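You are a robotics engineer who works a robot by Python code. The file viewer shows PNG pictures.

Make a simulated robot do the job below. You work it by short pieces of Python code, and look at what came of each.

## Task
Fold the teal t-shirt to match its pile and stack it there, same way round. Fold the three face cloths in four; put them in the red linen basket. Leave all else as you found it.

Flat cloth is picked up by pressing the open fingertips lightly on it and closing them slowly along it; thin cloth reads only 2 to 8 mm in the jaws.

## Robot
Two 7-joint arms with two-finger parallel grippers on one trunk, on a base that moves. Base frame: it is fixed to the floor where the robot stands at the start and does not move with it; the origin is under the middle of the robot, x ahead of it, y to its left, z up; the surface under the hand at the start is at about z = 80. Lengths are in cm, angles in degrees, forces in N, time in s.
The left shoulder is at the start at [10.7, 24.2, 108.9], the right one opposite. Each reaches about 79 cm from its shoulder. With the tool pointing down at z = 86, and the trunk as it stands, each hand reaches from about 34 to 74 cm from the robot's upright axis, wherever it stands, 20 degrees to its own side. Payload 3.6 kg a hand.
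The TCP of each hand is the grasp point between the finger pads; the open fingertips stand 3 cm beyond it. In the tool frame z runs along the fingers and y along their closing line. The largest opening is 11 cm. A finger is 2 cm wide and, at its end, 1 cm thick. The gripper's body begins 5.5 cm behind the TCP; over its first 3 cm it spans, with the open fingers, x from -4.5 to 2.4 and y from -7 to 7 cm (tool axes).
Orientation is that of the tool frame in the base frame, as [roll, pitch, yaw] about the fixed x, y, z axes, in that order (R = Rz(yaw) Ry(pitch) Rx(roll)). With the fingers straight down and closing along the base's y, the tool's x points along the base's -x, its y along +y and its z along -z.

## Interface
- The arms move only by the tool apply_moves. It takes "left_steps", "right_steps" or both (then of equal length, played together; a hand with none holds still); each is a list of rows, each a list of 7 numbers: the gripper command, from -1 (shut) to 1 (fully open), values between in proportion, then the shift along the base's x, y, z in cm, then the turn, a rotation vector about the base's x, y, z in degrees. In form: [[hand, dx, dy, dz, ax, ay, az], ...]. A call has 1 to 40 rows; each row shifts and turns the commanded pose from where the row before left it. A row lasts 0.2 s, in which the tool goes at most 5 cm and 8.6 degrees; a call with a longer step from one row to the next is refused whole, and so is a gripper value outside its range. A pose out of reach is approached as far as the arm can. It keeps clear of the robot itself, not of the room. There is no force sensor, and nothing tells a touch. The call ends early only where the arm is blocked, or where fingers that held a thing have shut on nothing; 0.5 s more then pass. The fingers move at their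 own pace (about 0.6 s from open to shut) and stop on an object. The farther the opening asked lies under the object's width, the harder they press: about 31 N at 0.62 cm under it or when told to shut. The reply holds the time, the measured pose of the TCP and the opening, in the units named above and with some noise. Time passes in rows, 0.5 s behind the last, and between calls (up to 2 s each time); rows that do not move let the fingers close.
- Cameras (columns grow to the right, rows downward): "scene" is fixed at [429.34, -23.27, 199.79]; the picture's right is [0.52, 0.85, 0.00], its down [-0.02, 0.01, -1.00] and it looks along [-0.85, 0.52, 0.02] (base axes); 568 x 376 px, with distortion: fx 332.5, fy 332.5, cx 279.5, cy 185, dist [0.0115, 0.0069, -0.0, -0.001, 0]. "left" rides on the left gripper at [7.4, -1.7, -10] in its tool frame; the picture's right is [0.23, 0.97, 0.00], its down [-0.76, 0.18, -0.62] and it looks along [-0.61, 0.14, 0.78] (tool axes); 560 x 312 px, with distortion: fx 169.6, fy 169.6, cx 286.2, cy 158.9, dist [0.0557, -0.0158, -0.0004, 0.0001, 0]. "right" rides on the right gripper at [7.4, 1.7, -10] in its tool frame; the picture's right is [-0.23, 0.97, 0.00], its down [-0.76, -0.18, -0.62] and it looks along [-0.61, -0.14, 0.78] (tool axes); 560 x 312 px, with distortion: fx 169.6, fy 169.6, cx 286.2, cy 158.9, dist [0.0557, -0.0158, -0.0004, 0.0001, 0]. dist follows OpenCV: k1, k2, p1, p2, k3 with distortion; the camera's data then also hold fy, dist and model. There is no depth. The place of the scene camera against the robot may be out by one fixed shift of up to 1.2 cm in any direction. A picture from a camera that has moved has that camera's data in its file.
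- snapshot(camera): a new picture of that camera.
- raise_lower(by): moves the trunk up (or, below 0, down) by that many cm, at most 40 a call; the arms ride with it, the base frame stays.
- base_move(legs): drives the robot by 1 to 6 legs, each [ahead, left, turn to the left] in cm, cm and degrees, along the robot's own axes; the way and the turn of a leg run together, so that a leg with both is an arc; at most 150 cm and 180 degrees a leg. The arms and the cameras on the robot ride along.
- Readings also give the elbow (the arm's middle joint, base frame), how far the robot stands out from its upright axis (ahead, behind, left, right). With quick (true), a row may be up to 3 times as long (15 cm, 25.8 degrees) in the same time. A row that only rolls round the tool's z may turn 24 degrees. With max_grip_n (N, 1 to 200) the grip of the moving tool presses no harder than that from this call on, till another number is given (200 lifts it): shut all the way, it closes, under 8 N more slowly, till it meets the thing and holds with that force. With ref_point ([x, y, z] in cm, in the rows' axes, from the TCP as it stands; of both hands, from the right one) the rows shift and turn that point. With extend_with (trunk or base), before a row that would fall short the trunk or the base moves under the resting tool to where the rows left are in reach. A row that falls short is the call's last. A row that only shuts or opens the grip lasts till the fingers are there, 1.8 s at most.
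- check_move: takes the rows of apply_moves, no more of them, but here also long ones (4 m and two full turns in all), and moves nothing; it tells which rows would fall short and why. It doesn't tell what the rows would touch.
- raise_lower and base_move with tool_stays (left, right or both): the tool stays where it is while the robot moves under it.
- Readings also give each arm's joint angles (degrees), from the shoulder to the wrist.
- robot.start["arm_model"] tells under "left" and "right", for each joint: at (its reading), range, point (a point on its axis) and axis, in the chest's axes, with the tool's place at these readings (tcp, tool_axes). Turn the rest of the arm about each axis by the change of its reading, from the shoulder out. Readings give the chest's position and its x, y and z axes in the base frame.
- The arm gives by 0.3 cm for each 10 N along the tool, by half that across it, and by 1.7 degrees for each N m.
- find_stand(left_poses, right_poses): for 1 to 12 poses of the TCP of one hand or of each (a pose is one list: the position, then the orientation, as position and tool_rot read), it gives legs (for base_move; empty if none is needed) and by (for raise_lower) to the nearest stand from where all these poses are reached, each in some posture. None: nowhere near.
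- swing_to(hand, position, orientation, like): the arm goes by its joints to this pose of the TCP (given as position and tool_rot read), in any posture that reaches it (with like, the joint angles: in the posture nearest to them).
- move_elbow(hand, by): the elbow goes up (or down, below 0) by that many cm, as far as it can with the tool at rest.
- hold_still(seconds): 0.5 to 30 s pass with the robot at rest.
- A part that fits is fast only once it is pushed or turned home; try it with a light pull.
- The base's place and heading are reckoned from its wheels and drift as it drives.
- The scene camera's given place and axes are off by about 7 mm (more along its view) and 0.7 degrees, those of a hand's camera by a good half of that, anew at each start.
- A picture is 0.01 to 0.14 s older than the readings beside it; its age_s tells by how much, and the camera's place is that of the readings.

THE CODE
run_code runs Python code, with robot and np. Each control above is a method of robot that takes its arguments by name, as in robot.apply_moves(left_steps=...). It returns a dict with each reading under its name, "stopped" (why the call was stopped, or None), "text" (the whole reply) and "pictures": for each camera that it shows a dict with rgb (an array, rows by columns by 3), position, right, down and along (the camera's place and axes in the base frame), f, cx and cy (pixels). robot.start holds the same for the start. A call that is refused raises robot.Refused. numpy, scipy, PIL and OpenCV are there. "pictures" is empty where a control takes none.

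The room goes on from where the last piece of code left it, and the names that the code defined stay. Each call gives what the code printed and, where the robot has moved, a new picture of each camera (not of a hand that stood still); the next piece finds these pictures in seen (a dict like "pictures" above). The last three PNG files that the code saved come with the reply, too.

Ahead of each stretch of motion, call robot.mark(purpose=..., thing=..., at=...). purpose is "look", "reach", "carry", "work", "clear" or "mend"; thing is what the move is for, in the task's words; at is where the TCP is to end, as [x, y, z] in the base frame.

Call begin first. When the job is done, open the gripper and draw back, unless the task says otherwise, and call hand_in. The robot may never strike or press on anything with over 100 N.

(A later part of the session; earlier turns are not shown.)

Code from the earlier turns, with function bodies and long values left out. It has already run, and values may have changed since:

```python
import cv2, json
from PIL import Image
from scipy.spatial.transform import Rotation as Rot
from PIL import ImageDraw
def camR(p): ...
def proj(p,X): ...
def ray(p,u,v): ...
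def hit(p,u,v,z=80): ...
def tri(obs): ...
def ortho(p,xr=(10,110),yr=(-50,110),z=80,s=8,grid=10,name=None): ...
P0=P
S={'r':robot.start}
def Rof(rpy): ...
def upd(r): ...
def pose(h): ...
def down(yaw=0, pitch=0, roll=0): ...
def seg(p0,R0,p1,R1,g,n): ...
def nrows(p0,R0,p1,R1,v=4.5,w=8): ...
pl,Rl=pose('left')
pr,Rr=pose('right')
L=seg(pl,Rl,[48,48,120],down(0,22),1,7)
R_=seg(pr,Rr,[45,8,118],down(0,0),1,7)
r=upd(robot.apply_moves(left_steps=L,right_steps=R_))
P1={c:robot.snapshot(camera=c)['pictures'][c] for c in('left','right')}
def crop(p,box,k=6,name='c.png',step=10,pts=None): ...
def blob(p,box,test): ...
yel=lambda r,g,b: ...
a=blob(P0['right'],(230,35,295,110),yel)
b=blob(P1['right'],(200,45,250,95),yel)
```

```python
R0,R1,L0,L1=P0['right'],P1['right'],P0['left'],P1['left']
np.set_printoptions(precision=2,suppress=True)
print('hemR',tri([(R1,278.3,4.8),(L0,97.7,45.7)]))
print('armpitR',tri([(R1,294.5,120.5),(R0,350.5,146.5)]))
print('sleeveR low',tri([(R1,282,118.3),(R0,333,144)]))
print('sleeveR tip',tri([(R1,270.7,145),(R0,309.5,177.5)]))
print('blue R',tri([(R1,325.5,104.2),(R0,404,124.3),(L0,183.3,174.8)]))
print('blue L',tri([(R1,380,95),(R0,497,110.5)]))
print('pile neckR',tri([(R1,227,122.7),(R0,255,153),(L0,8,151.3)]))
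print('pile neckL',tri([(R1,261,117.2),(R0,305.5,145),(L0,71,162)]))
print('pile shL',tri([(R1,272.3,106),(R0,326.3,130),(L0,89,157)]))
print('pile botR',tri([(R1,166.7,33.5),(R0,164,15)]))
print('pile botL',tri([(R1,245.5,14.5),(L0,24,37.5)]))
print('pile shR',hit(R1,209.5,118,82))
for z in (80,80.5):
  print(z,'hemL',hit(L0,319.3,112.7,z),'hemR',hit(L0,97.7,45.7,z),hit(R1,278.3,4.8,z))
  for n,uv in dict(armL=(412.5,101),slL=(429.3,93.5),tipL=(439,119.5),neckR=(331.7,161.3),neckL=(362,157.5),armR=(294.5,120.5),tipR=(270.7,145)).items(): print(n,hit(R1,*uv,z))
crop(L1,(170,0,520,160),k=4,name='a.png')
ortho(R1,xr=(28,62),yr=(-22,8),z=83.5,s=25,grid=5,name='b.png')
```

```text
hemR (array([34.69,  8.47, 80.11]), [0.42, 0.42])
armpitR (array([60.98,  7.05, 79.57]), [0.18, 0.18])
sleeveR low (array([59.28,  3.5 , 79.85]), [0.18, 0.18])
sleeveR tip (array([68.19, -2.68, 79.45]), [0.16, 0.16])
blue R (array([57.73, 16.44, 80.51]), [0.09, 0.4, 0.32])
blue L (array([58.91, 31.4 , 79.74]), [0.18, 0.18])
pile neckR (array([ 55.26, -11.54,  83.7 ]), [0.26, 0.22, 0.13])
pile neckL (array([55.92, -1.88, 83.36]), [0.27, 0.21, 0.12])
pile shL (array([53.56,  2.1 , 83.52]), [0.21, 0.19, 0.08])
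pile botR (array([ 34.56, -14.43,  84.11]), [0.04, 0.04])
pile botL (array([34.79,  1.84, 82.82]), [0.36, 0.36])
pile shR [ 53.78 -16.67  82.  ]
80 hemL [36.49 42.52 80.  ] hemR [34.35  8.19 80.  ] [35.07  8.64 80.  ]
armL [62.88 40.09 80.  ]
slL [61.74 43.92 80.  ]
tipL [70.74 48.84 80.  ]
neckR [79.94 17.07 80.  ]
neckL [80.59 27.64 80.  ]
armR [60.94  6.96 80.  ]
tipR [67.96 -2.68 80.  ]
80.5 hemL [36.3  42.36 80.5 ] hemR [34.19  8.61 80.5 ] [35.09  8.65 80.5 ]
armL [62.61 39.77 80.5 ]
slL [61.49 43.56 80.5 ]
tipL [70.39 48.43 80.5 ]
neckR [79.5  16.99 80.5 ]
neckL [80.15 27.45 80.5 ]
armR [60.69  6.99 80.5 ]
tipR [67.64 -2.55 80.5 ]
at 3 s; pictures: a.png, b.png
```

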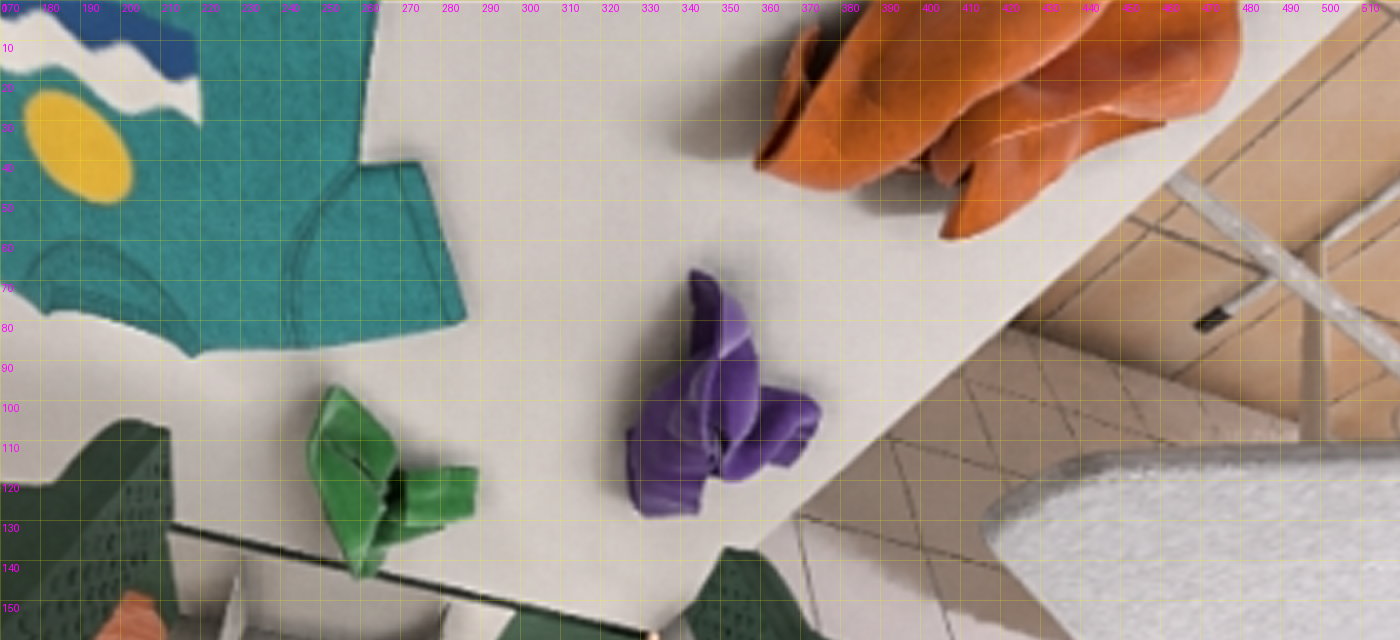

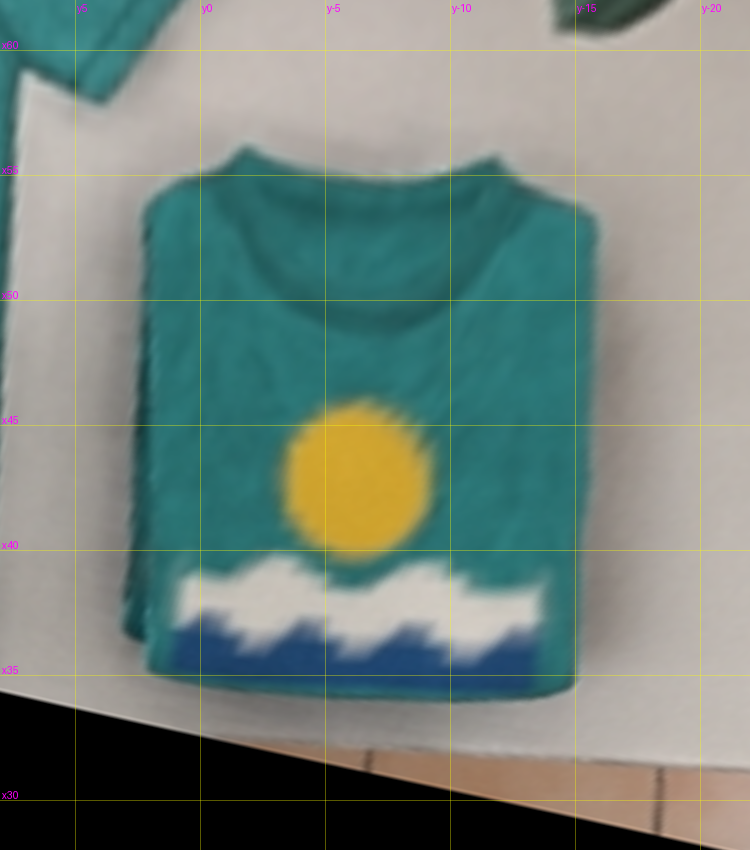

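```python
def P6(p,R): return [*map(float,p),*map(float,R.as_euler('xyz',degrees=True))]
def fs(l=None,r=None):
    kw={}
    if l: kw['left_poses']=[P6(*a) for a in l]
    if r: kw['right_poses']=[P6(*a) for a in r]
    o=robot.find_stand(**kw); return o['text']
print(fs([([38,40,83],down(0)),([36,42,128],down(0,30)),([80,42,84],down(0,25))],[([37,10,83],down(0)),([36,10,128],down(0,30)),([80,10,84],down(0,25))]))
print(fs([([85,20,83],down(0))]))
print(fs([([75,24,83],down(0))]))
print(fs([([78,24,83],down(0,20))]))
print(fs([([82,24,83],down(0,30))]))
print(fs([([90,24,83],down(0,30))]))
print(fs([([100,24,83],down(0,30))]))
```

```text
legs: None
by: None
legs: [[15.0, 0.0, 0.0], [0.0, 0.0, -30.0]]
by: 0.0
legs: [[15.0, 7.5, 0.0], [0.0, 0.0, -15.0]]
by: 0.0
legs: [[15.0, 7.5, 0.0]]
by: 0.0
legs: [[15.0, 7.5, 0.0]]
by: 0.0
legs: [[15.0, 0.0, 0.0], [0.0, 0.0, -30.0]]
by: 0.0
legs: [[22.5, 15.0, 0.0], [0.0, 0.0, -60.0]]
by: 10.0
at 3 s; pictures: scene
```

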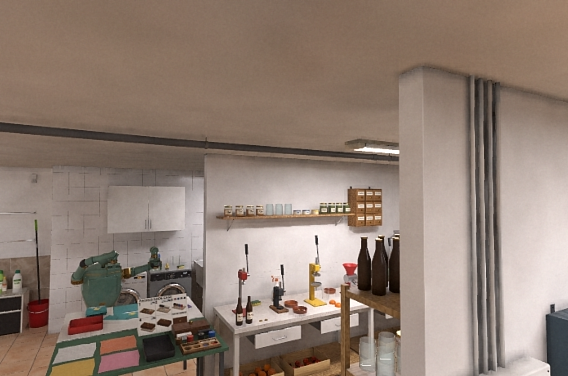

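```python
AM=robot.start['arm_model']
from scipy.optimize import least_squares
def chest(r=None):
    r=r or S['r']; return np.array(r['chest position']),np.array(r['chest axes']).T
def fk(h,q,ch=None,allp=False):
    m=AM[h]; c,C=ch or chest()
    Rm=np.eye(3); t=np.zeros(3); pts=[]
    for i in range(7):
        a=np.array(m['axis'][i]); p=np.array(m['point'][i])
        pts.append(c+C@(Rm@p+t))
        Ri=Rot.from_rotvec(a/np.linalg.norm(a)*np.radians(q[i]-m['at'][i])).as_matrix()
        t=Rm@(p-Ri@p)+t; Rm=Rm@Ri
    pos=c+C@(Rm@np.array(m['tcp'])+t); Rt=C@Rm@np.array(m['tool_axes']).T
    return (pos,Rt,np.array(pts)) if allp else (pos,Rt)
for h in('left','right'):
    o=fk(h,S['r'][h+'_joint angles'],allp=True); print(o[0],S['r'][h+'_position'],Rot.from_matrix(o[1]).as_euler('xyz',degrees=True)); print(o[2])
def cm(h,targets,show=True):
    p,R=pose(h); rows=[]
    for p1,R1_ in targets:
        rows+=seg(p,R,p1,R1_,0,1); p,R=np.array(p1,float),R1_
    t=robot.check_move(**{h+'_steps':rows})['text']
    if show: print(h,targets[-1][0],t)
    return t
for x,pt in((72,0),(75,0),(76,20),(79,20),(80,30),(83,30),(84,45)):
    cm('left',[([50,30,95],down(0,pt/2)),([x,30,83],down(0,pt))])
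```

```text
[ 47.86  48.01 120.02] [47.93, 48.03, 120.01] [-180.     21.88  179.99]
[[ 10.67  17.39 108.93]
 [ 10.67  24.19 108.93]
 [ 13.03  33.03 110.95]
 [ 20.46  52.68 117.58]
 [ 27.36  53.1  124.34]
 [ 40.78  48.02 137.66]
 [ 42.84  48.02 132.55]]
[ 44.81   7.99 118.15] [44.91, 7.97, 118.09] [ 179.91    0.26 -179.84]
[[ 10.66 -17.35 108.94]
 [ 10.66 -24.15 108.94]
 [ 17.79 -23.05 114.91]
 [ 34.18 -17.61 128.6 ]
 [ 38.96 -10.17 132.52]
 [ 44.73   7.95 137.15]
 [ 44.75   7.97 131.66]]
left [72, 30, 83] left hand would fall short: row 2 (row 2: the arm is stretched; short by 1.7 cm and 0.0 degrees; the last pose is in reach with the trunk moved by -15.0 cm; with extend_with the robot looks for a place from which the rows are in reach)
left [75, 30, 83] left hand would fall short: row 2 (row 2: the arm is stretched; short by 4.8 cm and 0.0 degrees; the last pose is in reach with the trunk moved by -10.0 cm; with extend_with the robot looks for a place from which the rows are in reach)
left [76, 30, 83] every row is in reach
left [79, 30, 83] left hand would fall short: row 2 (row 2: the arm is stretched; short by 2.5 cm and 1.0 degrees; the last pose is in reach with the trunk moved by -15.0 cm; with extend_with the robot looks for a place from which the rows are in reach)
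left [80, 30, 83] left hand would fall short: row 2 (row 2: the arm is stretched; short by 0.5 cm and 0.0 degrees; the last pose is in reach with the trunk moved by -10.0 cm; with extend_with the robot looks for a place from which the rows are in reach)
left [83, 30, 83] left hand would fall short: row 2 (row 2: the arm is stretched; short by 3.9 cm and 2.0 degrees; the last pose is in reach with the trunk moved by -20.0 cm; with extend_with the robot looks for a place from which the rows are in reach)
left [84, 30, 83] left hand would fall short: row 2 (row 2: the arm is stretched; short by 1.2 cm and 1.0 degrees; the last pose is in reach with the trunk moved by -10.0 cm; with extend_with the robot looks for a place from which the rows are in reach)
at 3 s; pictures: scene
```

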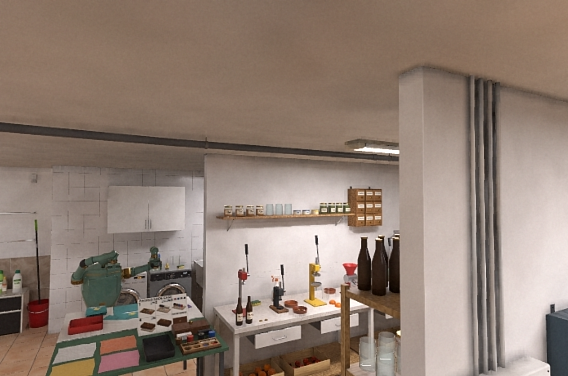

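```python
def ori(yaw=0,px=0,py=0):
    # fingers down, turned by yaw; then leaned: px>0 fingers toward +x, py>0 fingers toward +y
    return Rot.from_euler('x',py,degrees=True)*Rot.from_euler('y',-px,degrees=True)*down(yaw)
def cm2(Lt=None,Rt=None):
    kw={}
    for h,T in(('left',Lt),('right',Rt)):
        if T is None: continue
        p,R=pose(h); rows=[]
        for p1,R1_ in T:
            rows+=seg(p,R,p1,R1_,0,1); p,R=np.array(p1,float),R1_
        kw[h+'_steps']=rows
    try: return robot.check_move(**kw)['text']
    except robot.Refused as e: return 'REF '+str(e)
for X0 in (37,33,29.5):
    Lt=[([45,30,105],ori(-45)),([40,18,95],ori(-90)),([X0,14.5,83],ori(-90)),([X0,14.5,105],ori(-90,15)),([X0,14.5,129],ori(-90,40)),([X0+25,14.5,105],ori(-90,30)),([X0+42,14.5,84],ori(-90,25))]
    print('L',X0,cm2(Lt))
    for ys in((-45,-90),(-135,-270),(45,90)):
        Rt=[([45,-14,105],ori(ys[0])),([40,-18,95],ori(ys[1])),([X0,-14.5,83],ori(ys[1])),([X0,-14.5,105],ori(ys[1],15)),([X0,-14.5,129],ori(ys[1],40)),([X0+25,-14.5,105],ori(ys[1],30)),([X0+42,-14.5,84],ori(ys[1],25))]
        print('R',X0,ys,cm2(None,Rt))
```

```text
L 37 left hand would fall short: row 6, 7 (row 6: the arm would meet the other arm; short by 21.2 cm and 6.0 degrees; the last pose is in reach with the trunk moved by -15.0 cm; with extend_with the robot looks for a place from which the rows are in reach)
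R 37 (-45, -90) right hand would fall short: row 7 (row 7: the arm is stretched; short by 1.4 cm and 0.0 degrees; the last pose is in reach with the trunk moved by -15.0 cm; with extend_with the robot looks for a place from which the rows are in reach)
R 37 (-135, -270) right hand would fall short: row 7 (row 7: the arm is stretched; short by 1.4 cm and 0.0 degrees; the last pose is in reach with the trunk moved by -15.0 cm; with extend_with the robot looks for a place from which the rows are in reach)
R 37 (45, 90) right hand would fall short: row 1, 2, 3, 4, 5, 6, 7 (row 1: joint 7 at its end (1 is at the shoulder); short by 7.4 cm and 14.0 degrees; the last pose is in reach with the trunk moved by -15.0 cm; with extend_with the robot looks for a place from which the rows are in reach)
L 33 left hand would fall short: row 4, 5, 6, 7 (row 4: joint 4 at its end (1 is at the shoulder); short by 19.5 cm and 13.0 degrees; another posture of the arm reaches the last pose; with extend_with the robot looks for a place from which the rows are in reach)
R 33 (-45, -90) right hand would fall short: row 4, 5, 6 (row 4: joint 4 at its end (1 is at the shoulder); short by 19.6 cm and 13.0 degrees; another posture of the arm reaches the last pose; with extend_with the robot looks for a place from which the rows are in reach)
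R 33 (-135, -270) right hand would fall short: row 4, 5, 6 (row 4: joint 4 at its end (1 is at the shoulder); short by 19.6 cm and 13.0 degrees; another posture of the arm reaches the last pose; with extend_with the robot looks for a place from which the rows are in reach)
R 33 (45, 90) right hand would fall short: row 1, 2, 3, 4, 5, 6, 7 (row 1: joint 7 at its end (1 is at the shoulder); short by 7.4 cm and 14.0 degrees; another posture of the arm reaches the last pose; with extend_with the robot looks for a place from which the rows are in reach)
L 29.5 left hand would fall short: row 3, 4, 5, 6, 7 (row 3: joint 4 at its end (1 is at the shoulder); short by 5.8 cm and 0.0 degrees; another posture of the arm reaches the last pose; with extend_with the robot looks for a place from which the rows are in reach)
R 29.5 (-45, -90) right hand would fall short: row 3, 4, 5, 6 (row 3: joint 4 at its end (1 is at the shoulder); short by 5.9 cm and 0.0 degrees; another posture of the arm reaches the last pose; with extend_with the robot looks for a place from which the rows are in reach)
R 29.5 (-135, -270) right hand would fall short: row 3, 4, 5, 6 (row 3: joint 4 at its end (1 is at the shoulder); short by 5.9 cm and 0.0 degrees; another posture of the arm reaches the last pose; with extend_with the robot looks for a place from which the rows are in reach)
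R 29.5 (45, 90) right hand would fall short: row 1, 2, 3, 4, 5, 6, 7 (row 1: joint 7 at its end (1 is at the shoulder); short by 7.4 cm and 14.0 degrees; another posture of the arm reaches the last pose; with extend_with the robot looks for a place from which the rows are in reach)
at 3 s; pictures: scene
```

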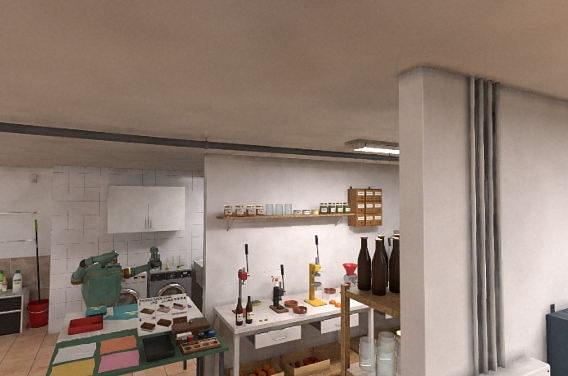

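```python
def sidefold_test(side,f,sh,nearyaw,faryaw,npx=0,fpx=25,npy=0):
    # side +1: left flap, far hand = left
    xs,xh=47-f,78-f
    near=[([45,-side*10,100],ori(nearyaw/2)),([45,-side*5,98],ori(nearyaw)),([xs,side*23.5-sh,90],ori(nearyaw,npx,npy)),([xs,side*23.5-sh,83],ori(nearyaw,npx,npy)),([xs,side*8.5-sh,96],ori(nearyaw,npx,npy)),([xs,-side*6.5-sh,84],ori(nearyaw,npx,npy))]
    far=[([50,side*40,105],ori(faryaw/2)),([60,side*35,100],ori(faryaw,fpx)),([xh,side*15-sh,90],ori(faryaw,fpx)),([xh,side*15-sh,83],ori(faryaw,fpx)),([xh,side*8.5-sh,89],ori(faryaw,fpx)),([xh,side*2-sh,84],ori(faryaw,fpx))]
    return cm2(far,near) if side>0 else cm2(near,far)
for f in (5,8,12):
  for sh in (0,8,14):
    for ny in (0,-180):
        print(f,sh,ny,sidefold_test(1,f,sh,ny,0)[:170])
```

```text
5 0 0 right hand would fall short: row 3, 4 (row 3: joint 2 at its end (1 is at the shoulder); short by 4.1 cm and 0.0 degrees; another posture of the arm reaches the last pose
5 0 -180 right hand would fall short: row 3, 4 (row 3: joint 2 at its end (1 is at the shoulder); short by 4.0 cm and 0.0 degrees; another posture of the arm reaches the last pose
5 8 0 left hand would fall short: row 3, 4, 6 (row 3: the arm would meet the other arm; short by 0.6 cm and 0.0 degrees; the last pose is in reach with the trunk moved by -5.0 
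5 8 -180 left hand would fall short: row 3, 4, 6 (row 3: the arm would meet the other arm; short by 0.4 cm and 0.0 degrees; the last pose is in reach with the trunk moved by -5.0 
5 14 0 left hand would fall short: row 3, 4, 5, 6 (row 3: the arm would meet the other arm; short by 0.9 cm and 0.0 degrees; no clear posture reaches the last pose from here; it
5 14 -180 left hand would fall short: row 3, 4, 5, 6 (row 3: the arm would meet the other arm; short by 0.9 cm and 0.0 degrees; no clear posture reaches the last pose from here; it
8 0 0 right hand would fall short: row 3, 4 (row 3: joint 2 at its end (1 is at the shoulder); short by 3.8 cm and 0.0 degrees; another posture of the arm reaches the last pose
8 0 -180 right hand would fall short: row 3, 4 (row 3: joint 2 at its end (1 is at the shoulder); short by 3.8 cm and 0.0 degrees; another posture of the arm reaches the last pose
8 8 0 every row is in reach
8 8 -180 every row is in reach
8 14 0 left hand would fall short: row 6 (row 6: joint 2 at its end (1 is at the shoulder); short by 5.7 cm and 0.0 degrees; no clear posture reaches the last pose from here; it
8 14 -180 left hand would fall short: row 6 (row 6: joint 2 at its end (1 is at the shoulder); short by 5.7 cm and 0.0 degrees; no clear posture reaches the last pose from here; it
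12 0 0 right hand would fall short: row 3, 4 (row 3: joint 2 at its end (1 is at the shoulder); short by 4.0 cm and 0.0 degrees; another posture of the arm reaches the last pose
12 0 -180 right hand would fall short: row 3, 4 (row 3: joint 2 at its end (1 is at the shoulder); short by 4.0 cm and 0.0 degrees; another posture of the arm reaches the last pose
12 8 0 every row is in reach
12 8 -180 every row is in reach
12 14 0 left hand would fall short: row 6 (row 6: joint 2 at its end (1 is at the shoulder); short by 0.4 cm and 0.0 degrees; the last pose is in reach with the trunk moved by -1
12 14 -180 left hand would fall short: row 6 (row 6: joint 2 at its end (1 is at the shoulder); short by 0.4 cm and 0.0 degrees; the last pose is in reach with the trunk moved by -1
at 3 s; pictures: scene
```

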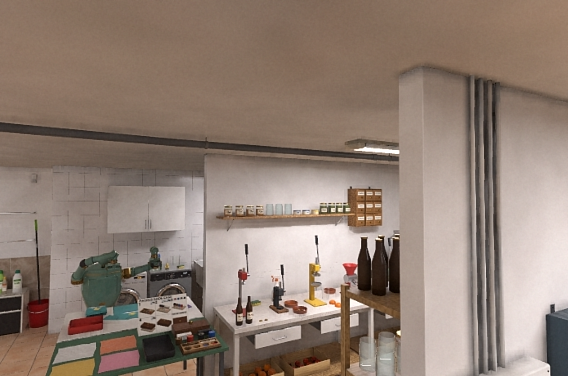

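```python
print('green tip',tri([(R0,497,184),(L1,253,96)]))
CMD={}
def sync():
    for h in('left','right'): CMD[h]=pose(h)
GR={'left':1.0,'right':1.0}
def G(op): return float(np.clip(op/5.5-1,-1,1))
def status():
    r=S['r']
    for h in('left','right'):
        e=np.array(r[h+'_position'])-CMD[h][0]
        print(h,r[h+'_position'],r[h+'_tool_rot'],'op',r[h+'_opening'],'err',e,'q',r[h+'_joint angles'])
    print('base',r['robot x, y, heading'],'chest',r['chest position'],'t',r['time_s'])
def build(Lw=None,Rw=None,v=4.0,w=7.5):
    # waypoints: (pos,R,grip[,rows]); both lists of equal length
    W={h:x for h,x in(('left',Lw),('right',Rw)) if x}
    cur={h:CMD[h] for h in W}; g={h:GR[h] for h in W}; rows={h:[] for h in W}
    for i in range(len(next(iter(W.values())))):
        n=1
        for h in W:
            wp=W[h][i]; n=max(n,nrows(*cur[h],wp[0],wp[1],v,w),wp[3] if len(wp)>3 else 1)
        for h in W:
            wp=W[h][i]; g1=g[h] if wp[2] is None else wp[2]
            rs=seg(*cur[h],wp[0],wp[1],g1,n)
            for k in range(n): rs[k][0]=float(g[h]+(g1-g[h])*(k+1)/n)
            rows[h]+=rs; cur[h]=(np.array(wp[0],float),wp[1]); g[h]=g1
    return rows,cur,g
def go(Lw=None,Rw=None,v=4.0,w=7.5,check=True,**kw):
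    rows,cur,g=build(Lw,Rw,v,w); N=len(next(iter(rows.values())))
    for i in range(0,N,40):
        a={h+'_steps':[[float(x) for x in row] for row in rows[h][i:i+40]] for h in rows}
        if check:
            t=robot.check_move(**a)['text']
            if 'every row' not in t:
                print('CHECK',i,N,t)
                if i>0: sync()
                raise RuntimeError('not in reach')
        r=upd(robot.apply_moves(**a,**kw))
        if r.get('stopped'):
            print(r['text']); sync(); raise RuntimeError('stopped')
    CMD.update(cur); GR.update(g); status(); return r
def chk(Lw=None,Rw=None):
    return cm2([w[:2] for w in Lw] if Lw else None,[w[:2] for w in Rw] if Rw else None)
def snap():
    return {c:robot.snapshot(camera=c)['pictures'][c] for c in('left','right')}
def drive(legs,**kw):
    r=upd(robot.base_move(legs=legs,**kw)); sync(); status(); return r
TH=-3.6
ax=np.array([np.cos(np.radians(TH)),np.sin(np.radians(TH)),0]); ay=np.array([-ax[1],ax[0],0])
def ot(yaw=0,px=0,py=0): return Rot.from_euler('z',TH,degrees=True)*ori(yaw,px,py)
O=np.array([35.6,25.3,0])
def W(s,l,z): return O+ax*s+ay*l+np.array([0,0,z])
robot.mark(purpose='reach',thing='teal t-shirt',at=list(map(float,W(3.3,14.5,92))))
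drive([[-0.8,27.4,TH]])
go([(W(3.3,14.5,93),ot(-90),G(4))],[(W(3.3,-14.5,93),ot(-90),G(4))])
P2=snap()
ortho(P2['left'],xr=(20,60),yr=(0,55),s=20,grid=5,name='l.png');ortho(P2['right'],xr=(20,60),yr=(-20,35),s=20,grid=5,name='r.png')
```

```text
green tip (array([79.24, 39.87, 80.11]), [0.04, 0.04])
left [50.8, 72.53, 120.02] [-179.9, 21.9, 176.7] op 11.02 err [0. 0. 0.] q [144.6, 70.6, -85.9, 85.6, 153.9, -146.6, 75.3]
right [45.32, 32.72, 118.1] [179.9, 0.2, 176.7] op 11.02 err [0. 0. 0.] q [144.0, -6.7, -90.5, 61.1, -99.4, 130.2, -155.0]
base [0.04, 27.2, -3.4] chest [8.84, 26.95, 109.41] t 6.0
left [39.82, 39.49, 93.06] [180.0, 0.2, 86.4] op 4.0 err [ 0.02 -0.07  0.06] q [105.4, 42.6, -84.9, 131.5, 132.9, -114.8, 37.0]
right [38.08, 10.55, 92.97] [179.8, 0.0, 86.2] op 4.0 err [ 0.1  -0.07 -0.03] q [108.1, 42.9, -87.9, 131.7, -121.2, 111.9, -37.2]
base [0.04, 27.2, -3.4] chest [8.79, 26.89, 109.46] t 9.7
at 10 s; pictures: scene, right, left, l.png, r.png
```

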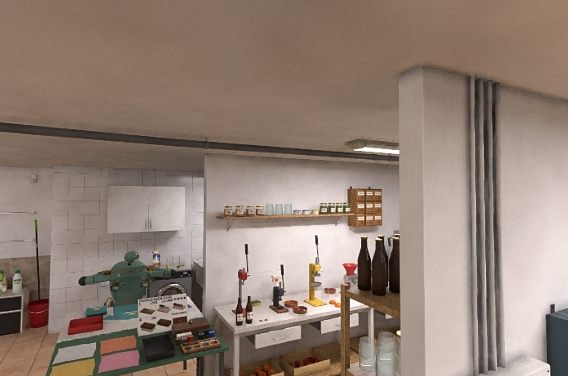

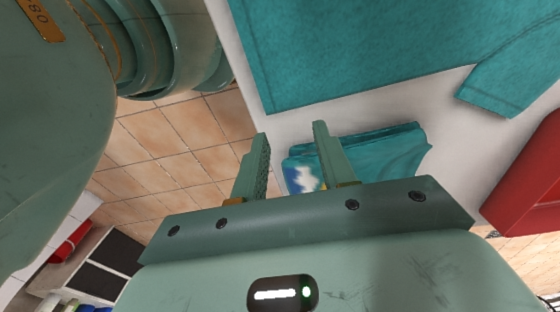

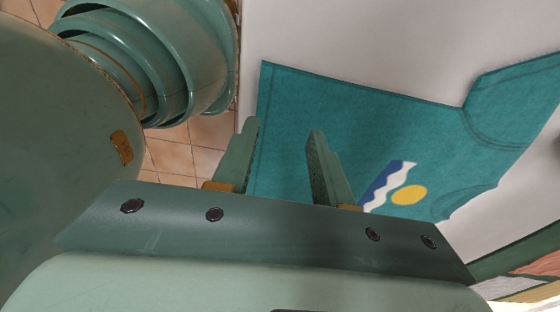

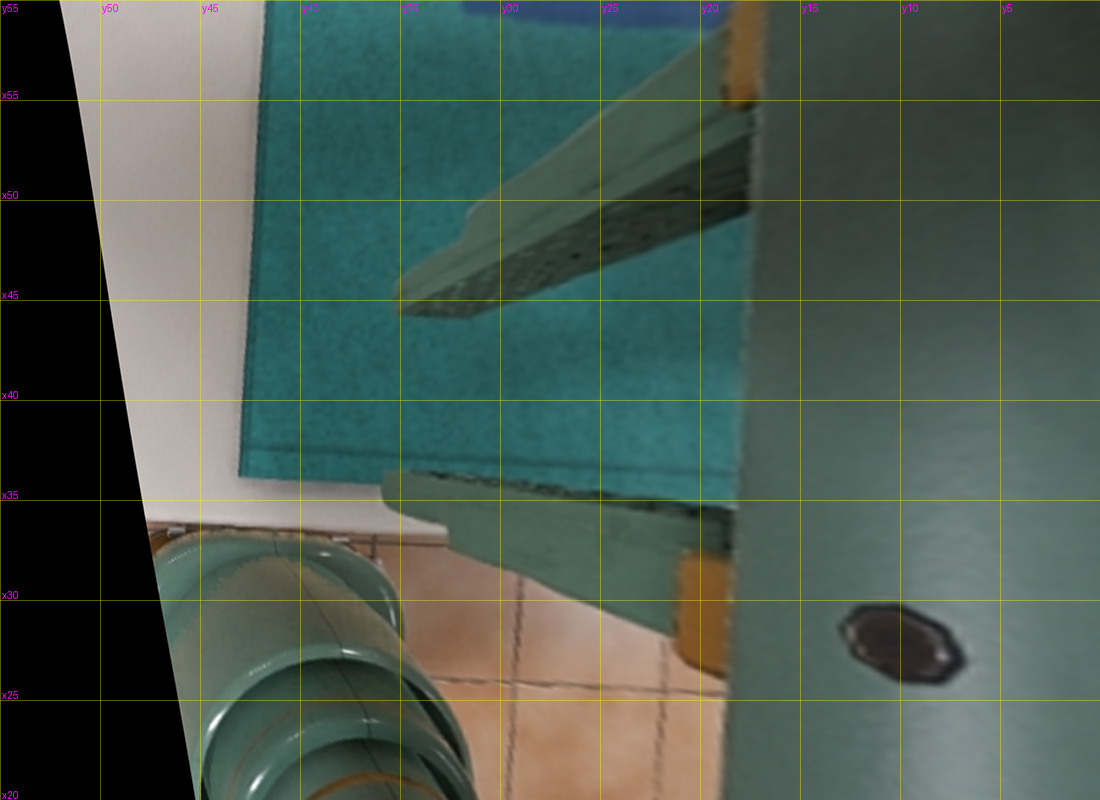

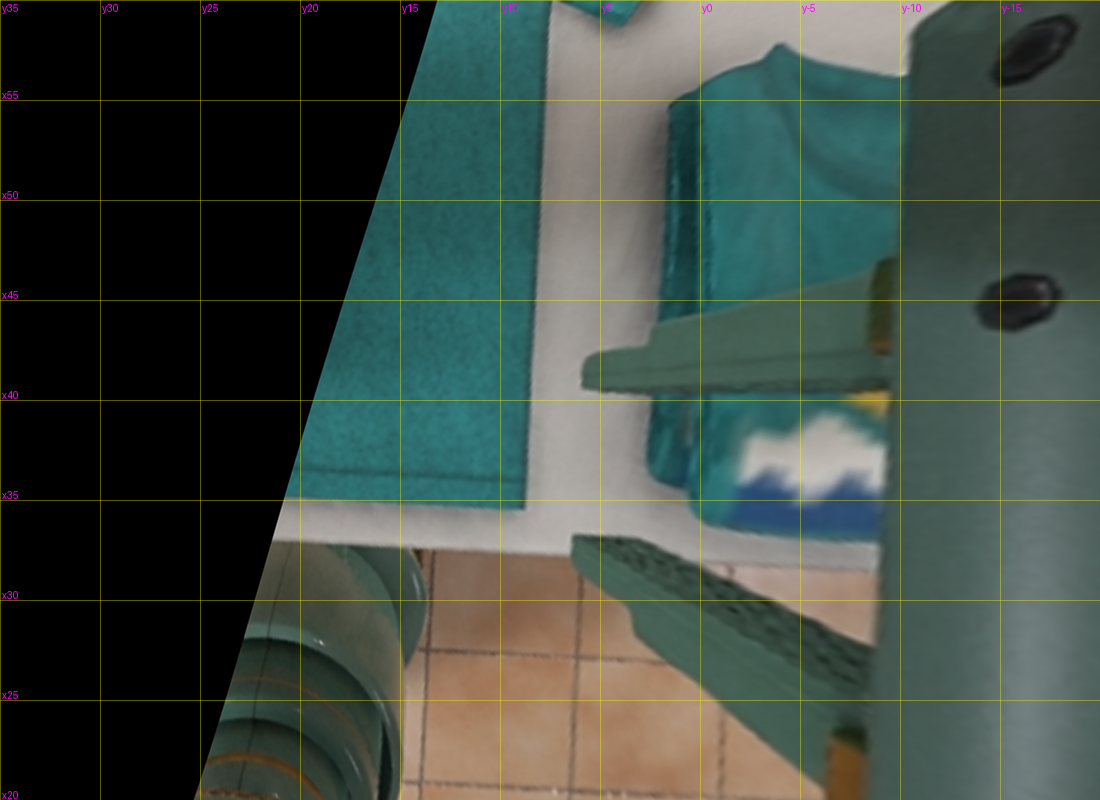

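```python
def tips(h,op=None):
    p,R=pose(h); op=S['r'][h+'_opening'] if op is None else op
    return [p+R.apply([x,s*op/2,3]) for s in(-1,1) for x in(-1,1)]
crop(P2['left'],(220,50,350,170),k=8,name='l.png',pts=tips('left'));crop(P2['right'],(220,70,350,190),k=8,name='r.png',pts=tips('right'))
```

```text
at 10 s; pictures: l.png, r.png
```

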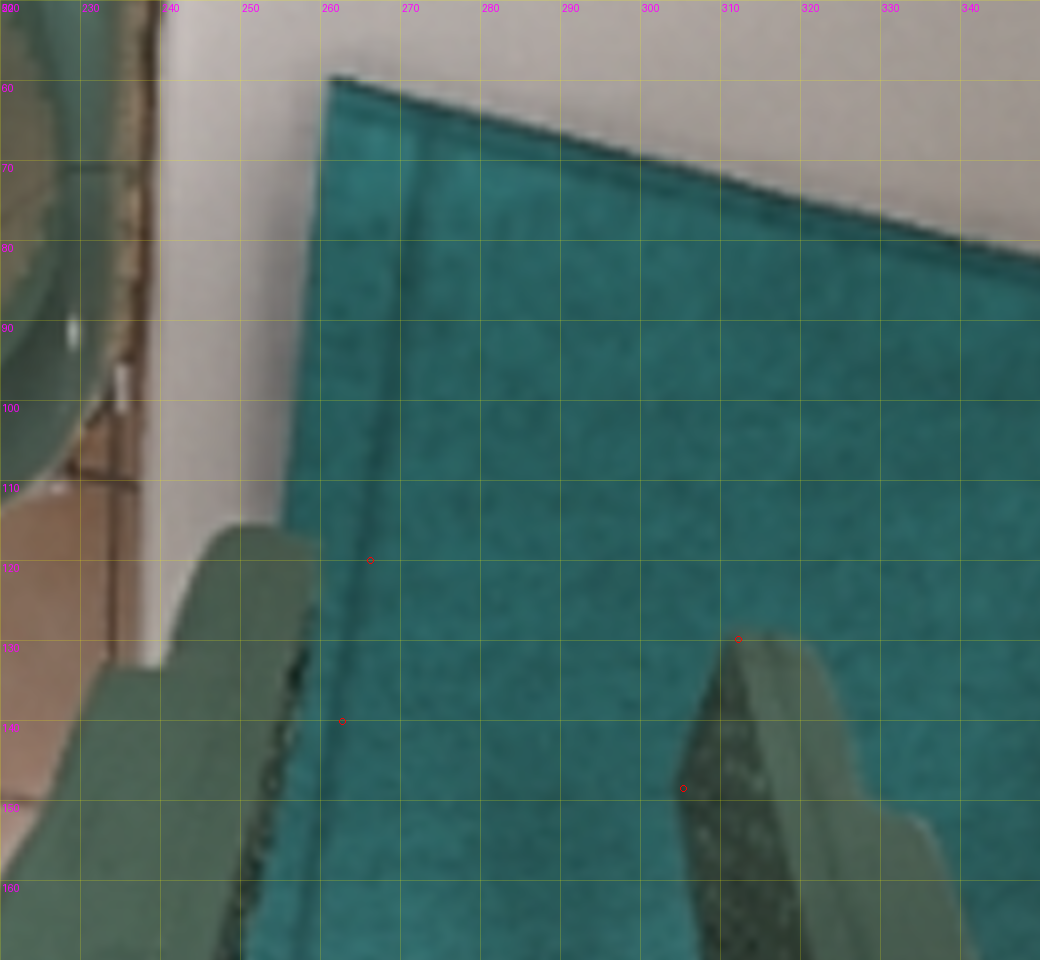

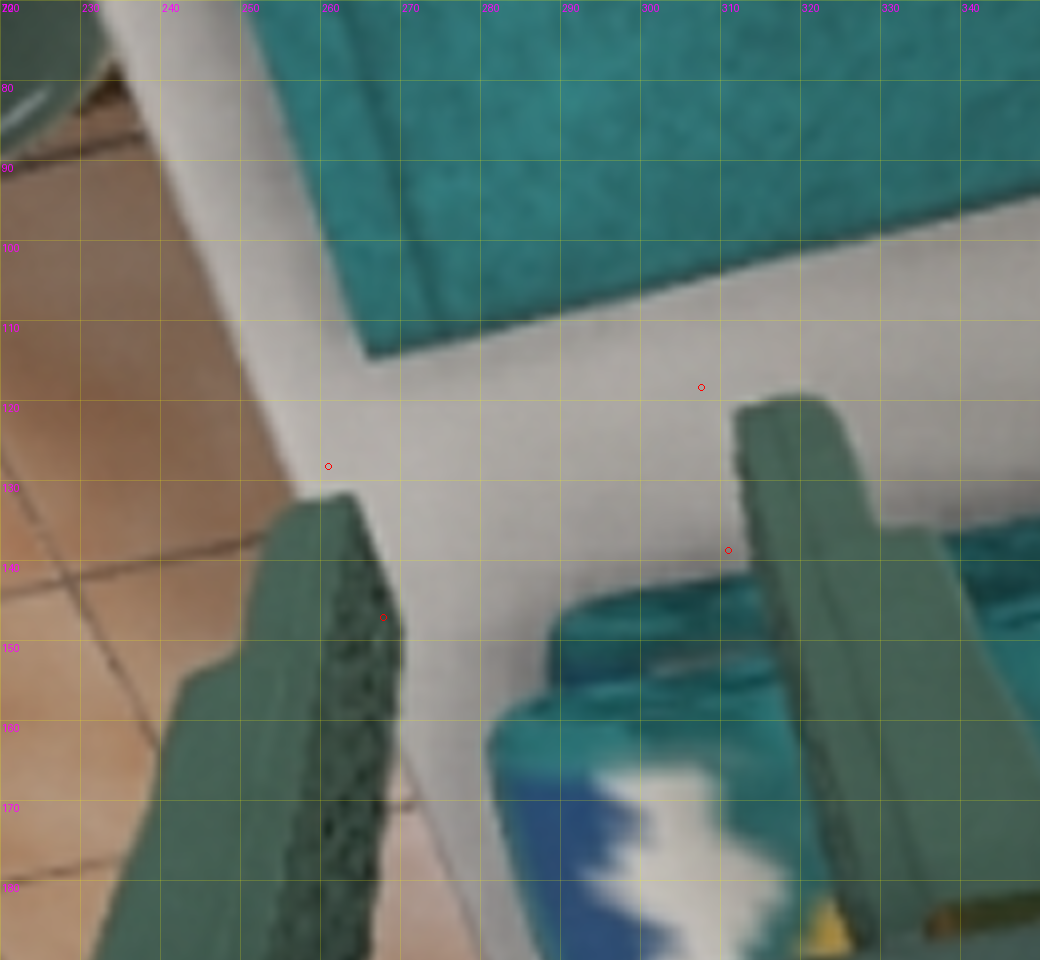

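```python
gl=np.array([39.45,40.6,0]);gr=np.array([37.55,11.3,0]);Z=lambda z:np.array([0,0,z])
robot.mark(purpose='reach',thing='teal t-shirt hem',at=[39.45,40.6,83.0])
go([(gl+Z(84.2),ot(-90),None,3),(gl+Z(83.0),ot(-90),None,2)],[(gr+Z(84.2),ot(-90),None,3),(gr+Z(83.0),ot(-90),None,2)])
P3=snap()
crop(P3['left'],(200,60,380,190),k=6,name='l.png');crop(P3['right'],(200,60,380,190),k=6,name='r.png')
```

```text
left [39.43, 40.48, 83.2] [180.0, 0.0, 86.4] op 4.0 err [-0.02 -0.12  0.2 ] q [89.2, 44.5, -88.8, 131.6, 111.3, -109.6, 32.1]
right [37.57, 11.26, 83.04] [179.8, 0.0, 86.4] op 4.0 err [ 0.02 -0.04  0.04] q [96.2, 41.2, -96.8, 130.7, -134.3, 102.5, -31.2]
base [0.04, 27.2, -3.4] chest [8.71, 26.89, 109.49] t 11.1
at 11 s; pictures: scene, right, left, l.png, r.png
```

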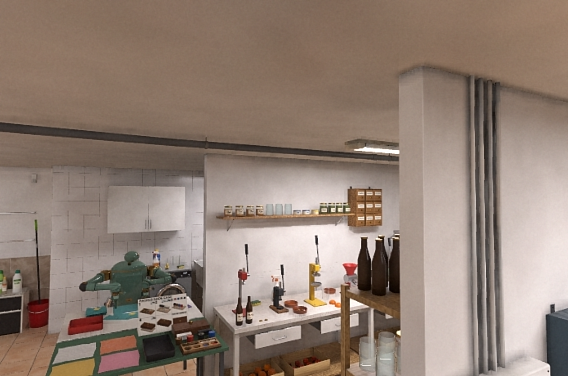

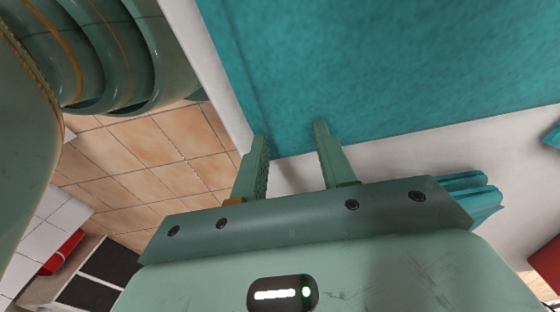

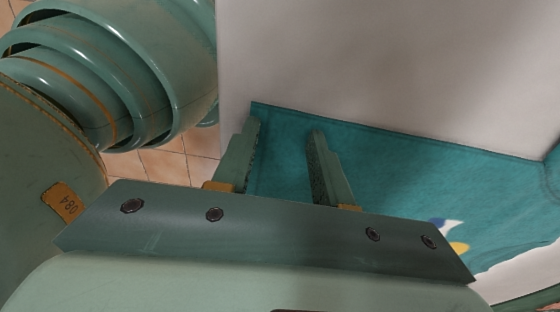

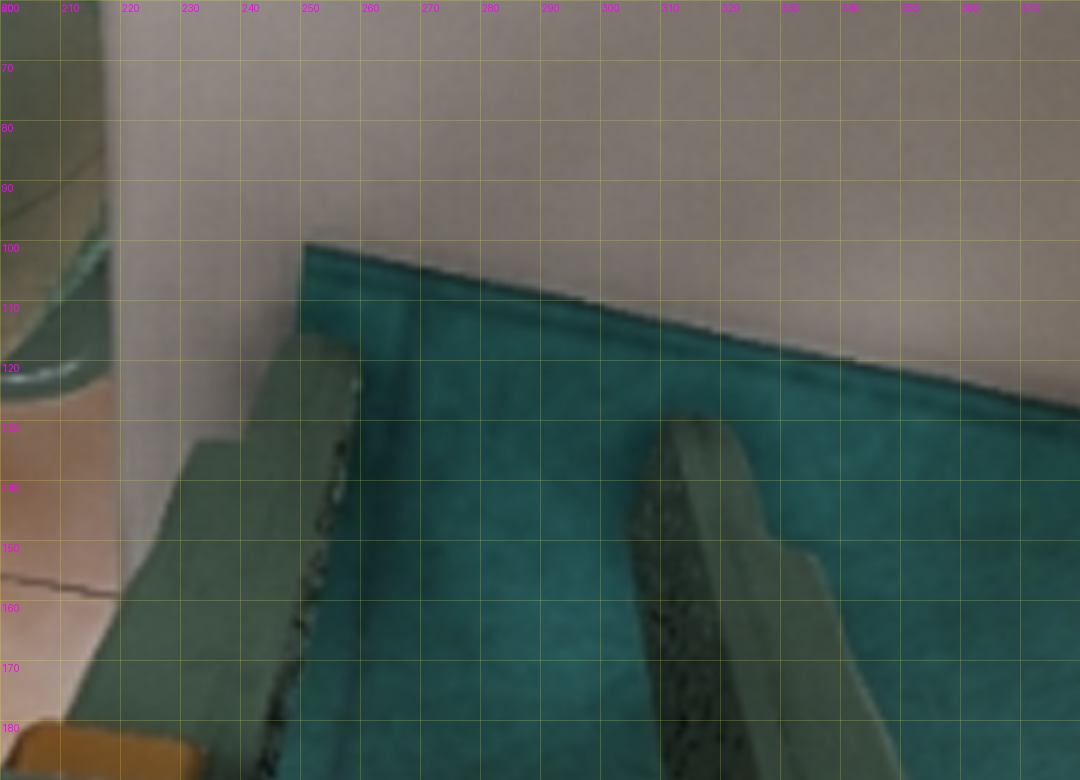

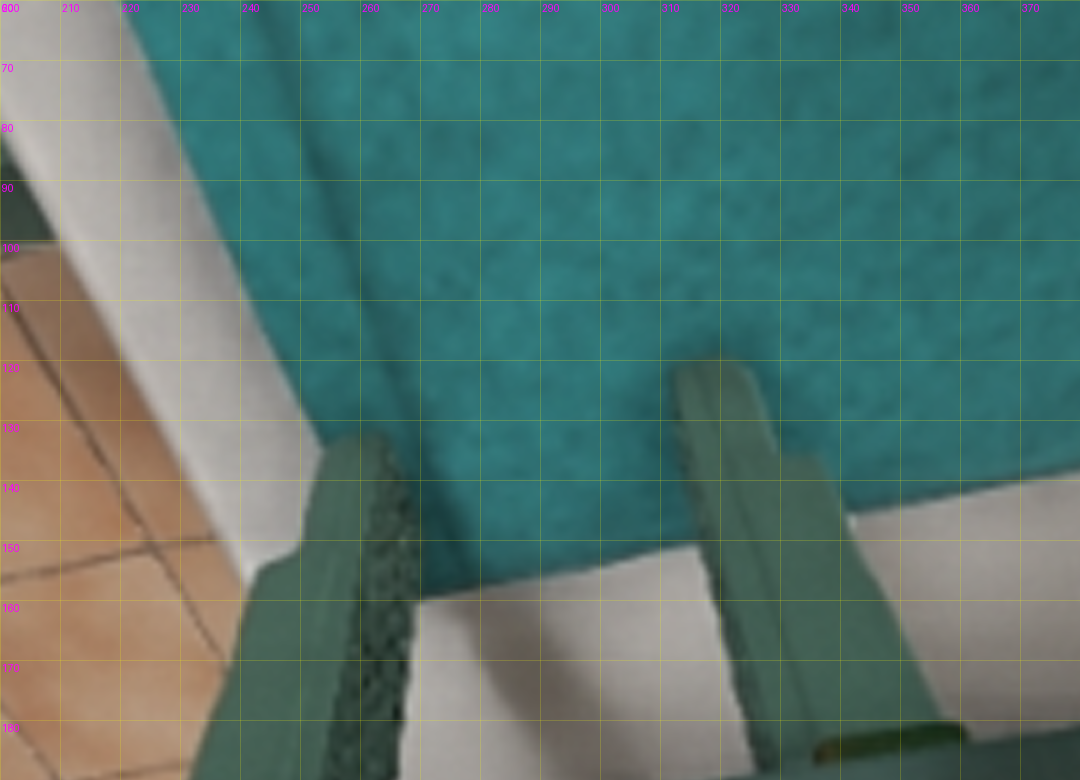

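```python
robot.mark(purpose='reach',thing='teal t-shirt hem',at=[37.55,11.3,82.7])
go([(gl+Z(82.95),ot(-90),None,1)],[(gr+Z(82.7),ot(-90),None,1)])
go([(gl+Z(82.95),ot(-90),-1,7),(gl+Z(82.95),ot(-90),-1,1)],[(gr+Z(82.7),ot(-90),-1,7),(gr+Z(82.7),ot(-90),-1,1)])
P3=snap()
crop(P3['left'],(200,60,380,190),k=6,name='l.png');crop(P3['right'],(200,60,380,190),k=6,name='r.png')
```

```text
left [39.42, 40.49, 83.21] [180.0, 0.0, 86.4] op 4.0 err [-0.03 -0.11  0.26] q [89.2, 44.5, -88.8, 131.6, 111.3, -109.6, 32.1]
right [37.6, 11.28, 82.96] [179.9, 0.0, 86.4] op 4.0 err [ 0.05 -0.02  0.26] q [96.1, 41.2, -96.8, 130.6, -134.4, 102.3, -31.2]
base [0.04, 27.2, -3.4] chest [8.7, 26.9, 109.49] t 11.6
left [39.44, 40.47, 83.21] [179.8, 0.1, 86.4] op 0.58 err [-0.01 -0.13  0.26] q [89.1, 44.6, -88.8, 131.7, 111.1, -109.6, 32.0]
right [37.62, 11.31, 82.96] [-179.8, 0.0, 86.3] op 0.32 err [0.07 0.01 0.26] q [96.1, 41.0, -96.7, 130.3, -134.0, 102.4, -31.4]
base [0.04, 27.2, -3.4] chest [8.71, 26.89, 109.48] t 19.2
at 19 s; pictures: scene, right, left, l.png, r.png
```

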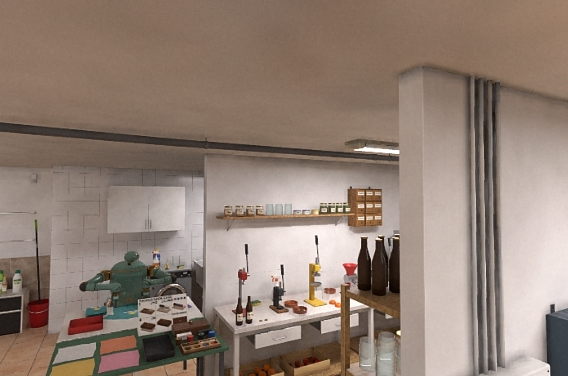

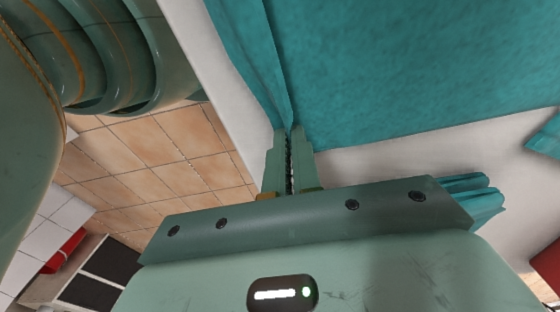

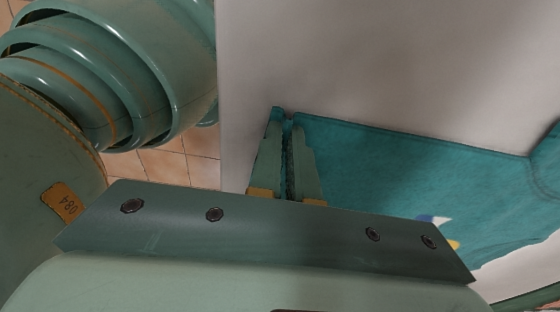

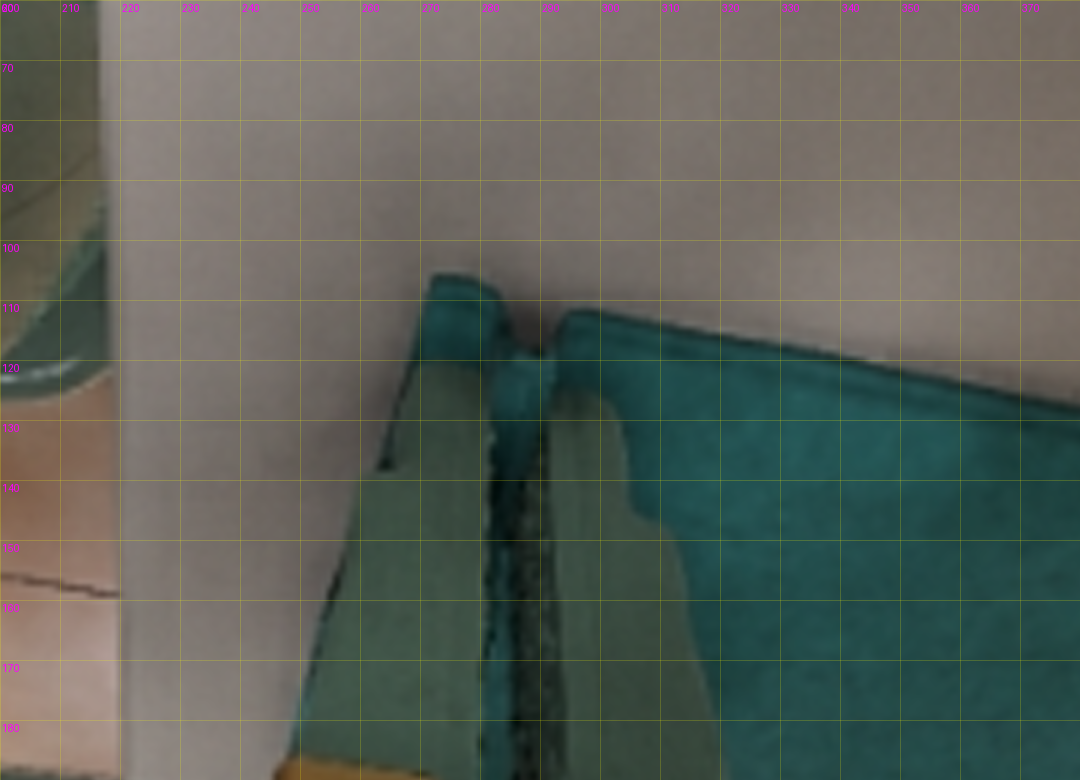

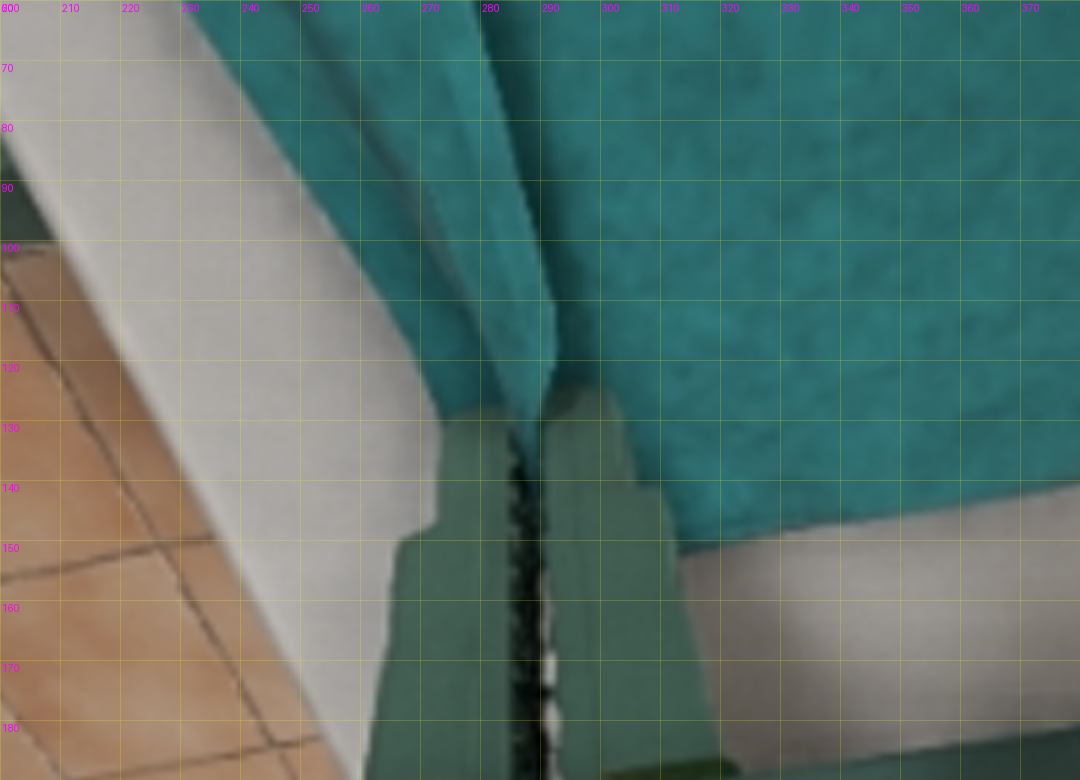

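```python
def both(path,a=gl,b=gr,yl=-90,yr=-90):
    # path: (ds,dl,z,px[,grip,rows]) offsets in the shirt's axes
    f=lambda g,y,dz:[(g+ax*p[0]+ay*p[1]+Z(p[2]+dz),ot(y,p[3]),p[4] if len(p)>4 else None,p[5] if len(p)>5 else 1) for p in path]
    return f(a,yl,0.25),f(b,yr,0)
Lw,Rw=both([(1,0.7,88,0),(7,3,98,0),(9,4.3,110,5),(5,4.3,120,15),(-2,4.3,124.5,20),(-6.5,4.3,124.5,20,None,3)])
print(chk(Lw,Rw))
robot.mark(purpose='work',thing='teal t-shirt: turn it over',at=list(map(float,Lw[-1][0])))
go(Lw,Rw,v=3)
P4=snap()
Image.fromarray(P4['left']['rgb']).resize((1400,780),Image.LANCZOS).save('l.png')
def scene(name='s.png',box=(60,235,200,345),k=9):
    p=robot.snapshot(camera='scene')['pictures']['scene']; crop(p,box,k=k,name=name,step=1000); return p
scene();
```

```text
left hand would fall short: row 5, 6 (row 5: joint 1, 5 at its end (1 is at the shoulder); short by 8.4 cm and 4.0 degrees; another posture of the arm reaches the last pose; with extend_with the robot looks for a place from which the rows are in reach)
CHECK 0 21 left hand would fall short: row 16, 17, 18, 19, 20, 21 (row 16: joint 5 at its end (1 is at the shoulder); short by 2.9 cm and 1.0 degrees; another posture of the arm reaches the last pose; with extend_with the robot looks for a place from which the rows are in reach)
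Traceback (most recent call last):
  File "code15", line 9, in <module>
    go(Lw,Rw,v=3)
    ~~^^^^^^^^^^^
  File "code11", line 37, in go
    raise RuntimeError('not in reach')
RuntimeError: not in reach
at 19 s; pictures: scene
```

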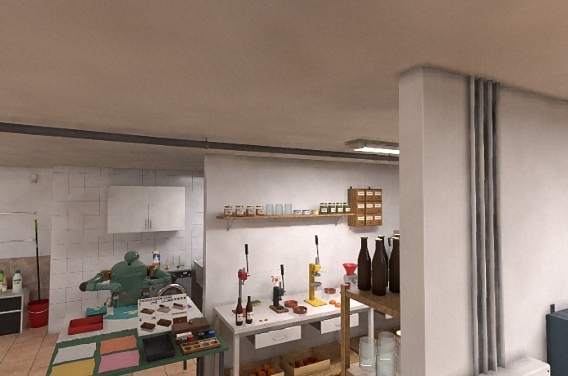

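```python
def both(path,a=gl,b=gr,yl=-90,yr=-90):
    # path: (ds,dl,z,px,py_inward[,grip,rows])
    f=lambda g,y,dz,sg:[(g+ax*p[0]+ay*p[1]+Z(p[2]+dz),ot(y,p[3],sg*p[4]),p[5] if len(p)>5 else None,p[6] if len(p)>6 else 1) for p in path]
    return f(a,yl,0.25,-1),f(b,yr,0,1)
def fine(Lw=None,Rw=None,v=4.0,w=7.5):
    rows,_,_=build(Lw,Rw,v,w)
    return robot.check_move(**{h+'_steps':[[float(x) for x in r] for r in rows[h][:40]] for h in rows})['text']
for px in (0,20,40):
  for py in (0,15,30):
    Lw,Rw=both([(1,0.7,88,0,0),(7,3,98,0,0),(9,4.3,110,px/4,py/2),(5,4.3,120,px*.7,py),(-2,4.3,124.5,px,py),(-6.5,4.3,124.5,px,py),(5,4.3,110,px*.7,py/2),(18,4.3,97,20,0),(30,4.3,87,25,0)])
    print(px,py,fine(Lw,Rw)[:160])
```

```text
0 0 left hand would fall short: row 10, 11, 12, 13, 14, 15, 16, 31 (row 10: joint 5 at its end (1 is at the shoulder); short by 2.1 cm and 0.0 degrees; another post
0 15 left hand would fall short: row 10, 11, 12, 13, 14, 15, 16, 17, 30, 31 (row 10: joint 5 at its end (1 is at the shoulder); short by 1.5 cm and 1.0 degrees; anot
0 30 left hand would fall short: row 10, 11, 12, 13, 14, 15, 16, 17, 31 (row 10: joint 5 at its end (1 is at the shoulder); short by 0.5 cm and 1.0 degrees; another 
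20 0 left hand would fall short: row 12, 13, 14, 15, 16, 17 (row 12: joint 1, 5 at its end (1 is at the shoulder); short by 1.3 cm and 1.0 degrees; another posture o
20 15 left hand would fall short: row 13, 14, 15, 16, 17 (row 13: joint 5 at its end (1 is at the shoulder); short by 1.0 cm and 0.0 degrees; another posture of the a
20 30 left hand would fall short: row 15, 16, 17 (row 15: joint 5 at its end (1 is at the shoulder); short by 1.6 cm and 1.0 degrees; another posture of the arm reach
40 0 left hand would fall short: row 17 (row 17: joint 1, 5 at its end (1 is at the shoulder); short by 1.0 cm and 0.0 degrees; another posture of the arm reaches th
40 15 every row is in reach
40 30 every row is in reach
at 19 s; pictures: scene
```

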